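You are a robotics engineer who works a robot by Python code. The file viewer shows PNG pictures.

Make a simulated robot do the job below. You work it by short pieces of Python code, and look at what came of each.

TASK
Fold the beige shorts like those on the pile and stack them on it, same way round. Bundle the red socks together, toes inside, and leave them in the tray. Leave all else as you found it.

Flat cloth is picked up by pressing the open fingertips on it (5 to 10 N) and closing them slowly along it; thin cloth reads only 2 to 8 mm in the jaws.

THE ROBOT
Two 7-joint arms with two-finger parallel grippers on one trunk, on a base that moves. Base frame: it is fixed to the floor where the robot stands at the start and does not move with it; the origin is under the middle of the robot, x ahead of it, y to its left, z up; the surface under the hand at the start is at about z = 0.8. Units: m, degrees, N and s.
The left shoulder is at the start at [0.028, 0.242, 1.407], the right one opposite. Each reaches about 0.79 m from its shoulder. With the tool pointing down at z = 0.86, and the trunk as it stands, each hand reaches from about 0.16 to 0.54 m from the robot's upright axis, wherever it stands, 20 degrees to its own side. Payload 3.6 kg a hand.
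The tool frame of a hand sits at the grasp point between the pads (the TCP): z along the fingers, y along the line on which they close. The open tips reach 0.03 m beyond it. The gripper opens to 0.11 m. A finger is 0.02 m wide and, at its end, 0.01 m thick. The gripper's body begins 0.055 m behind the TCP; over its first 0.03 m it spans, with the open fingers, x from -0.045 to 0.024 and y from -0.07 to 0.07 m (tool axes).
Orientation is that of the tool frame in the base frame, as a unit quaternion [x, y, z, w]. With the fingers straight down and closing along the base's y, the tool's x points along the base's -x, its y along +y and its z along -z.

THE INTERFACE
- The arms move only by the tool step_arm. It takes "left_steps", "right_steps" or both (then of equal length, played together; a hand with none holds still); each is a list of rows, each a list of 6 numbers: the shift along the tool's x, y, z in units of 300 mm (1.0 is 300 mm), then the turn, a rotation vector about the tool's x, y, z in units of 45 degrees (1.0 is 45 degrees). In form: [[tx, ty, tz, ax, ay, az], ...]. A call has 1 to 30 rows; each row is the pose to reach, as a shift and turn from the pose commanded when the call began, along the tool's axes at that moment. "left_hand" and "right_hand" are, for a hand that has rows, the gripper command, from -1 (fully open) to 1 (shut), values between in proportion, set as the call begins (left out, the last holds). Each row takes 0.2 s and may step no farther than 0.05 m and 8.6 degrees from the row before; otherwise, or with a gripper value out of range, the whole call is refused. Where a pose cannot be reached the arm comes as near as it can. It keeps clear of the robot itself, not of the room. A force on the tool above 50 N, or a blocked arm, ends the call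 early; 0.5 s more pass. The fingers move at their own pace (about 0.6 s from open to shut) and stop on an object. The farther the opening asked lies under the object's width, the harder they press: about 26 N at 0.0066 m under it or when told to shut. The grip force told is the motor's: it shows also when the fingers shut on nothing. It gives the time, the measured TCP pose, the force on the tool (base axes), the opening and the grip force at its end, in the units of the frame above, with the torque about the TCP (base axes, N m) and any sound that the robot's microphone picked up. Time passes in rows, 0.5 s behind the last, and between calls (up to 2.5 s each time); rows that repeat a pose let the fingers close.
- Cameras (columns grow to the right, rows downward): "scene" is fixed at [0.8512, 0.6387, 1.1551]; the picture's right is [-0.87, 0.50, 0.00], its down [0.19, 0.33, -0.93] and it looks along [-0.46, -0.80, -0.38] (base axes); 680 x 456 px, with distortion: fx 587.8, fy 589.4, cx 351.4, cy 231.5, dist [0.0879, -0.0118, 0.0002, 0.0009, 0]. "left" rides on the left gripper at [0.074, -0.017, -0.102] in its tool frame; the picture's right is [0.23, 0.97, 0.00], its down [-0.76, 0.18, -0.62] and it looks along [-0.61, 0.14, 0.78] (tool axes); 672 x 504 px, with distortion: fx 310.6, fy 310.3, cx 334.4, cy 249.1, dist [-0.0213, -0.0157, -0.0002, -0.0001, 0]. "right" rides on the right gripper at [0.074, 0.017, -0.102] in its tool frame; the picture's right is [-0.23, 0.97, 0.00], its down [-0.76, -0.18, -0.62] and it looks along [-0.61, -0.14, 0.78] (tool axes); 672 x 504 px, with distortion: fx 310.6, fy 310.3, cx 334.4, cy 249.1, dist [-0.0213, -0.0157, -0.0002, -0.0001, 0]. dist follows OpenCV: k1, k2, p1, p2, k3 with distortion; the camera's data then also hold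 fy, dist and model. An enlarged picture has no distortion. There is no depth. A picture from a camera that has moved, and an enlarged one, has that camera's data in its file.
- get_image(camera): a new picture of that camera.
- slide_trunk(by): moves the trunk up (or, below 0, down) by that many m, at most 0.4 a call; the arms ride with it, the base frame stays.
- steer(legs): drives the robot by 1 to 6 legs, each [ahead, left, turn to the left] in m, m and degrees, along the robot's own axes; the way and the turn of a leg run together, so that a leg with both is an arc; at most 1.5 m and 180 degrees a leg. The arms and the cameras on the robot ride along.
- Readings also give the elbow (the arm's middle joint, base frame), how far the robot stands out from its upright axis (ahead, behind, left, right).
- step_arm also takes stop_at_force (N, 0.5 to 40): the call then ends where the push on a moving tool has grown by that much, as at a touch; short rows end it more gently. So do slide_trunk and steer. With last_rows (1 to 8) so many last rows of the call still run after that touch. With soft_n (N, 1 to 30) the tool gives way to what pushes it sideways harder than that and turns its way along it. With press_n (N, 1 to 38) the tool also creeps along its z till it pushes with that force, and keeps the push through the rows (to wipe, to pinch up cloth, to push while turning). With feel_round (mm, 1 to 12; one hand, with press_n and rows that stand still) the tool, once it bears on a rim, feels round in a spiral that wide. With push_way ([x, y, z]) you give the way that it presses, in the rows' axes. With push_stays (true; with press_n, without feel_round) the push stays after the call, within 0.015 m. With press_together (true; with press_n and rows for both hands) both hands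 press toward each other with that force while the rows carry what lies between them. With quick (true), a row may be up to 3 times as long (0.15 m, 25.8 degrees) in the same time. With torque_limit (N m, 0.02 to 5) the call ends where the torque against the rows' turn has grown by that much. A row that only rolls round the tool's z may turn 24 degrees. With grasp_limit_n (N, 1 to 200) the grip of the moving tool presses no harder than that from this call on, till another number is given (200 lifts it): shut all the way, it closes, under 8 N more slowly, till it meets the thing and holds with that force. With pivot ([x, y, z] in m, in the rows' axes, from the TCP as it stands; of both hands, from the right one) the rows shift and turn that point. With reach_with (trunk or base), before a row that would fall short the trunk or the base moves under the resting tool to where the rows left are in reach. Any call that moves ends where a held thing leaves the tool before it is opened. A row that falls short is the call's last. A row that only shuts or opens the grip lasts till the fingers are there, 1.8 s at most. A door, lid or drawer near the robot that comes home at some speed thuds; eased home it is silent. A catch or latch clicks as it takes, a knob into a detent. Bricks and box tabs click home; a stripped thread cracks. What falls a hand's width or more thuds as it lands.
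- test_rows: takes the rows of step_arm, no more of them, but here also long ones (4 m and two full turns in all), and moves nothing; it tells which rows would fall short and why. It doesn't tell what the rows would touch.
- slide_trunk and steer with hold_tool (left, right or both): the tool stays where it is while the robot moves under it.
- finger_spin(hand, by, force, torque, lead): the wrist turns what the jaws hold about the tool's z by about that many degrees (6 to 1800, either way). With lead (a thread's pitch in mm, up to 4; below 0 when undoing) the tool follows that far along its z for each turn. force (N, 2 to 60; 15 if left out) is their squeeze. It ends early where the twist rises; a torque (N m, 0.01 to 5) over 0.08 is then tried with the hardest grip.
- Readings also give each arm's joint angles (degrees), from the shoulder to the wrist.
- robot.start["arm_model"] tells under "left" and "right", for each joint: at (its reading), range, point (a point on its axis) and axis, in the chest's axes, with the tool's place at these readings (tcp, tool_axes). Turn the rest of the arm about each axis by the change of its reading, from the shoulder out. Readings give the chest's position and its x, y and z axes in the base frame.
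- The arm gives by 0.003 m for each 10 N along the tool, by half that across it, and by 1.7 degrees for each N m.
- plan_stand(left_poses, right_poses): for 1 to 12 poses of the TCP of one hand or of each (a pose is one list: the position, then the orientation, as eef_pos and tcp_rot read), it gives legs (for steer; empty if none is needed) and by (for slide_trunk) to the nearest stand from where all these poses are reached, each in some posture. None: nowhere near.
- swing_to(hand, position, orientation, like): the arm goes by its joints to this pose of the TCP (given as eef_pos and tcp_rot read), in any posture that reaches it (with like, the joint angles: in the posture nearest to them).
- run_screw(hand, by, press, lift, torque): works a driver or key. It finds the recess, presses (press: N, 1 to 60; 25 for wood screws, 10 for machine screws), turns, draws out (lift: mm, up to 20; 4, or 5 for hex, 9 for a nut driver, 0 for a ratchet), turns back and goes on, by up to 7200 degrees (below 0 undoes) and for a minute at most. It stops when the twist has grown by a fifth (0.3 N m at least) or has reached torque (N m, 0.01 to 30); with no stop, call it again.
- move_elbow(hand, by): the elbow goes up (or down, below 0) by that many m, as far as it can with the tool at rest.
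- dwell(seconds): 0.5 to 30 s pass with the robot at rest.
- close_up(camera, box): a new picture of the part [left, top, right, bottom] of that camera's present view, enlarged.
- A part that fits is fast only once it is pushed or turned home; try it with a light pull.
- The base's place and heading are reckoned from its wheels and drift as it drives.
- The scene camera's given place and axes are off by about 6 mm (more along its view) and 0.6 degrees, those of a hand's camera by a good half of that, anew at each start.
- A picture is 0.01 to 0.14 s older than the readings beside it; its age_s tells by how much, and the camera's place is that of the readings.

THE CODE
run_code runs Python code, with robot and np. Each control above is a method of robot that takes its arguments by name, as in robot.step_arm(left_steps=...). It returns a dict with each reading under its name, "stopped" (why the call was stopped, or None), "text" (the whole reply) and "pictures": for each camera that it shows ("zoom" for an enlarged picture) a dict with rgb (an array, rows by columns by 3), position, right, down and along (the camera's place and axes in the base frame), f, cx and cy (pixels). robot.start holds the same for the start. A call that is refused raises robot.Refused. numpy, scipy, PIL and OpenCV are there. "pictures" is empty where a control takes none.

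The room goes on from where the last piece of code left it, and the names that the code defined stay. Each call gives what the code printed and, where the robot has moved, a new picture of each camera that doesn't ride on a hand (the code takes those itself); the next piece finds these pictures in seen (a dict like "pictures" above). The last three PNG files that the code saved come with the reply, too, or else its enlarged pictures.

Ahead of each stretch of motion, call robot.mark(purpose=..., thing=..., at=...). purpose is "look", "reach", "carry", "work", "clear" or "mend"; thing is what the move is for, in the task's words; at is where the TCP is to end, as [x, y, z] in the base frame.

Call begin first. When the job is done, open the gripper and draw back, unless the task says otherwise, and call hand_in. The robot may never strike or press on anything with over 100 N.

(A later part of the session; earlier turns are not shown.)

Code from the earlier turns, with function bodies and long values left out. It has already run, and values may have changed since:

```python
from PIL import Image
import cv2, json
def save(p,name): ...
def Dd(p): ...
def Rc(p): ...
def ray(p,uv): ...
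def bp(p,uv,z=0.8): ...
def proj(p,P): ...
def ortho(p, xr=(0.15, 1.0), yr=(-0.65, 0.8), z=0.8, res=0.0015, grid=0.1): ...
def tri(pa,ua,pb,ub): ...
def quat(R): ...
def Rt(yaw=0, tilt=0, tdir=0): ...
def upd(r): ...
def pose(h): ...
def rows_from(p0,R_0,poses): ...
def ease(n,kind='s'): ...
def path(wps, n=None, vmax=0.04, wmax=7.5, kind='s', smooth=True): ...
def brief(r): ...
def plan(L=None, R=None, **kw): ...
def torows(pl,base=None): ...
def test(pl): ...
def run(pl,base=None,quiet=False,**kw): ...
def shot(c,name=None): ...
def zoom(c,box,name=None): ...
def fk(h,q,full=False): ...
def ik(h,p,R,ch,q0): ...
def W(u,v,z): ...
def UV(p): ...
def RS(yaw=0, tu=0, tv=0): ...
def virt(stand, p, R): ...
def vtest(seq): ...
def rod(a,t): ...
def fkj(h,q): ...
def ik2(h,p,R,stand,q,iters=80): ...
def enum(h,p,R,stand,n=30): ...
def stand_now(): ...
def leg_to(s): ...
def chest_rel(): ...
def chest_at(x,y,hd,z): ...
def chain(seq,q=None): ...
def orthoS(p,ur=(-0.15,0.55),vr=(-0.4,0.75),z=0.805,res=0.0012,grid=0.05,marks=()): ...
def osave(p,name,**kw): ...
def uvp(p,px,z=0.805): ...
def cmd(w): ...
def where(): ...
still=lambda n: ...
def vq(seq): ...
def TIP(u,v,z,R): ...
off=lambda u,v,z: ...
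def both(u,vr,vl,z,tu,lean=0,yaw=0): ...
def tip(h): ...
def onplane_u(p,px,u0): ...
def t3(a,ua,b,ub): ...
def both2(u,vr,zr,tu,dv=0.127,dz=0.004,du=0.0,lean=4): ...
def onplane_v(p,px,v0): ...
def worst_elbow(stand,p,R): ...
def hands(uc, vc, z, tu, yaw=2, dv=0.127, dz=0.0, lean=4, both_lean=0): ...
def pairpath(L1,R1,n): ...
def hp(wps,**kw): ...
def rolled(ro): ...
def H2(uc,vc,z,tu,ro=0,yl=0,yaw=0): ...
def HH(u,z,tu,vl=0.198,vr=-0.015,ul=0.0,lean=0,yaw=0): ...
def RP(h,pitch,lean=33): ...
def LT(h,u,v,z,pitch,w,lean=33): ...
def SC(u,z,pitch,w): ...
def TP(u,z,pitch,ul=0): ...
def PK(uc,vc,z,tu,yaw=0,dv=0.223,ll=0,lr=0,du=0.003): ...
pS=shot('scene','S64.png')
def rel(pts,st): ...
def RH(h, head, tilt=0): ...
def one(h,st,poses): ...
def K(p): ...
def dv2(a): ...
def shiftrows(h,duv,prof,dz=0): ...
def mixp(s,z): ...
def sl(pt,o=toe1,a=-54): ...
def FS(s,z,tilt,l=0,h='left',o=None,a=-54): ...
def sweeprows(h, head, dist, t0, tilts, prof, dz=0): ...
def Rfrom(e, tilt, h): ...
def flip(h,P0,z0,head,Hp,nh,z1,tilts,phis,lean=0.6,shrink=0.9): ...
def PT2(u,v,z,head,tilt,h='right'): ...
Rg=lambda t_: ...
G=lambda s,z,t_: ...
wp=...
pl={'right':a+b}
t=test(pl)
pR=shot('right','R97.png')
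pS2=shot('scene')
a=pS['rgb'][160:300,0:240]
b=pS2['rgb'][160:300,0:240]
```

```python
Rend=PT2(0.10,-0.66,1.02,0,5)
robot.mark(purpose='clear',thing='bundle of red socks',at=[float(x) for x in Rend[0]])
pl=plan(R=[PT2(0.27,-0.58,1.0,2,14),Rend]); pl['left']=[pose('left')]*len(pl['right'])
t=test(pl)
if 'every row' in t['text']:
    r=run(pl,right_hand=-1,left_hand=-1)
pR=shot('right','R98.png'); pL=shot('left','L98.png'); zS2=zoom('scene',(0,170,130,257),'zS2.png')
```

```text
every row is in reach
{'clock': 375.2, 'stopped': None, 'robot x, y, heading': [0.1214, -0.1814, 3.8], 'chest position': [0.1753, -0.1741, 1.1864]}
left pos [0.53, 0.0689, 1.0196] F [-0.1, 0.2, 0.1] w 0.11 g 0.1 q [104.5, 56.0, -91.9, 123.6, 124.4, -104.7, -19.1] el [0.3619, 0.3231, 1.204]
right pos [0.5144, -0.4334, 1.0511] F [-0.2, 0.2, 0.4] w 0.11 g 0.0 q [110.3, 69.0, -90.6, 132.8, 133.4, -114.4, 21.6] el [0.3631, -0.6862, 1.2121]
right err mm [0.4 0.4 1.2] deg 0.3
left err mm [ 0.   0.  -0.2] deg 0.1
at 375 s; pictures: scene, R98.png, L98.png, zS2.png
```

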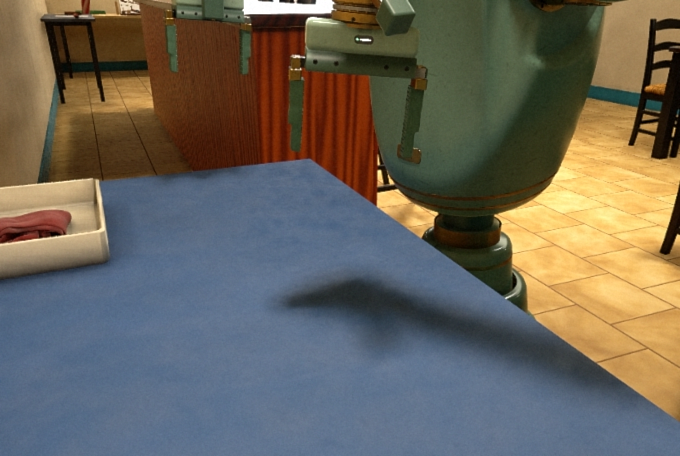

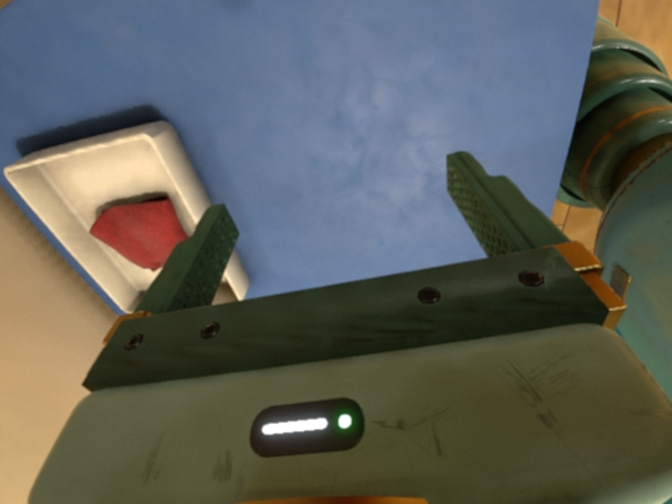

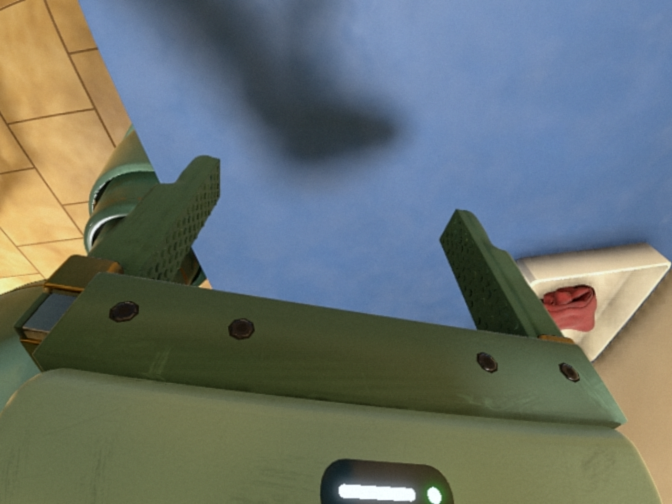

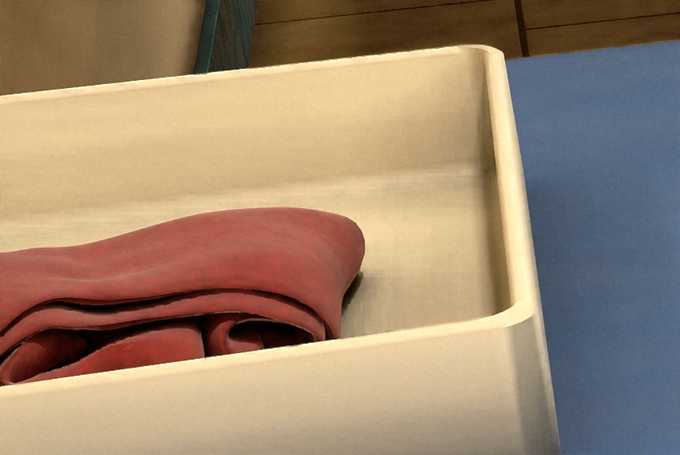

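Request:
hand_in()

```text
Handed in.
```

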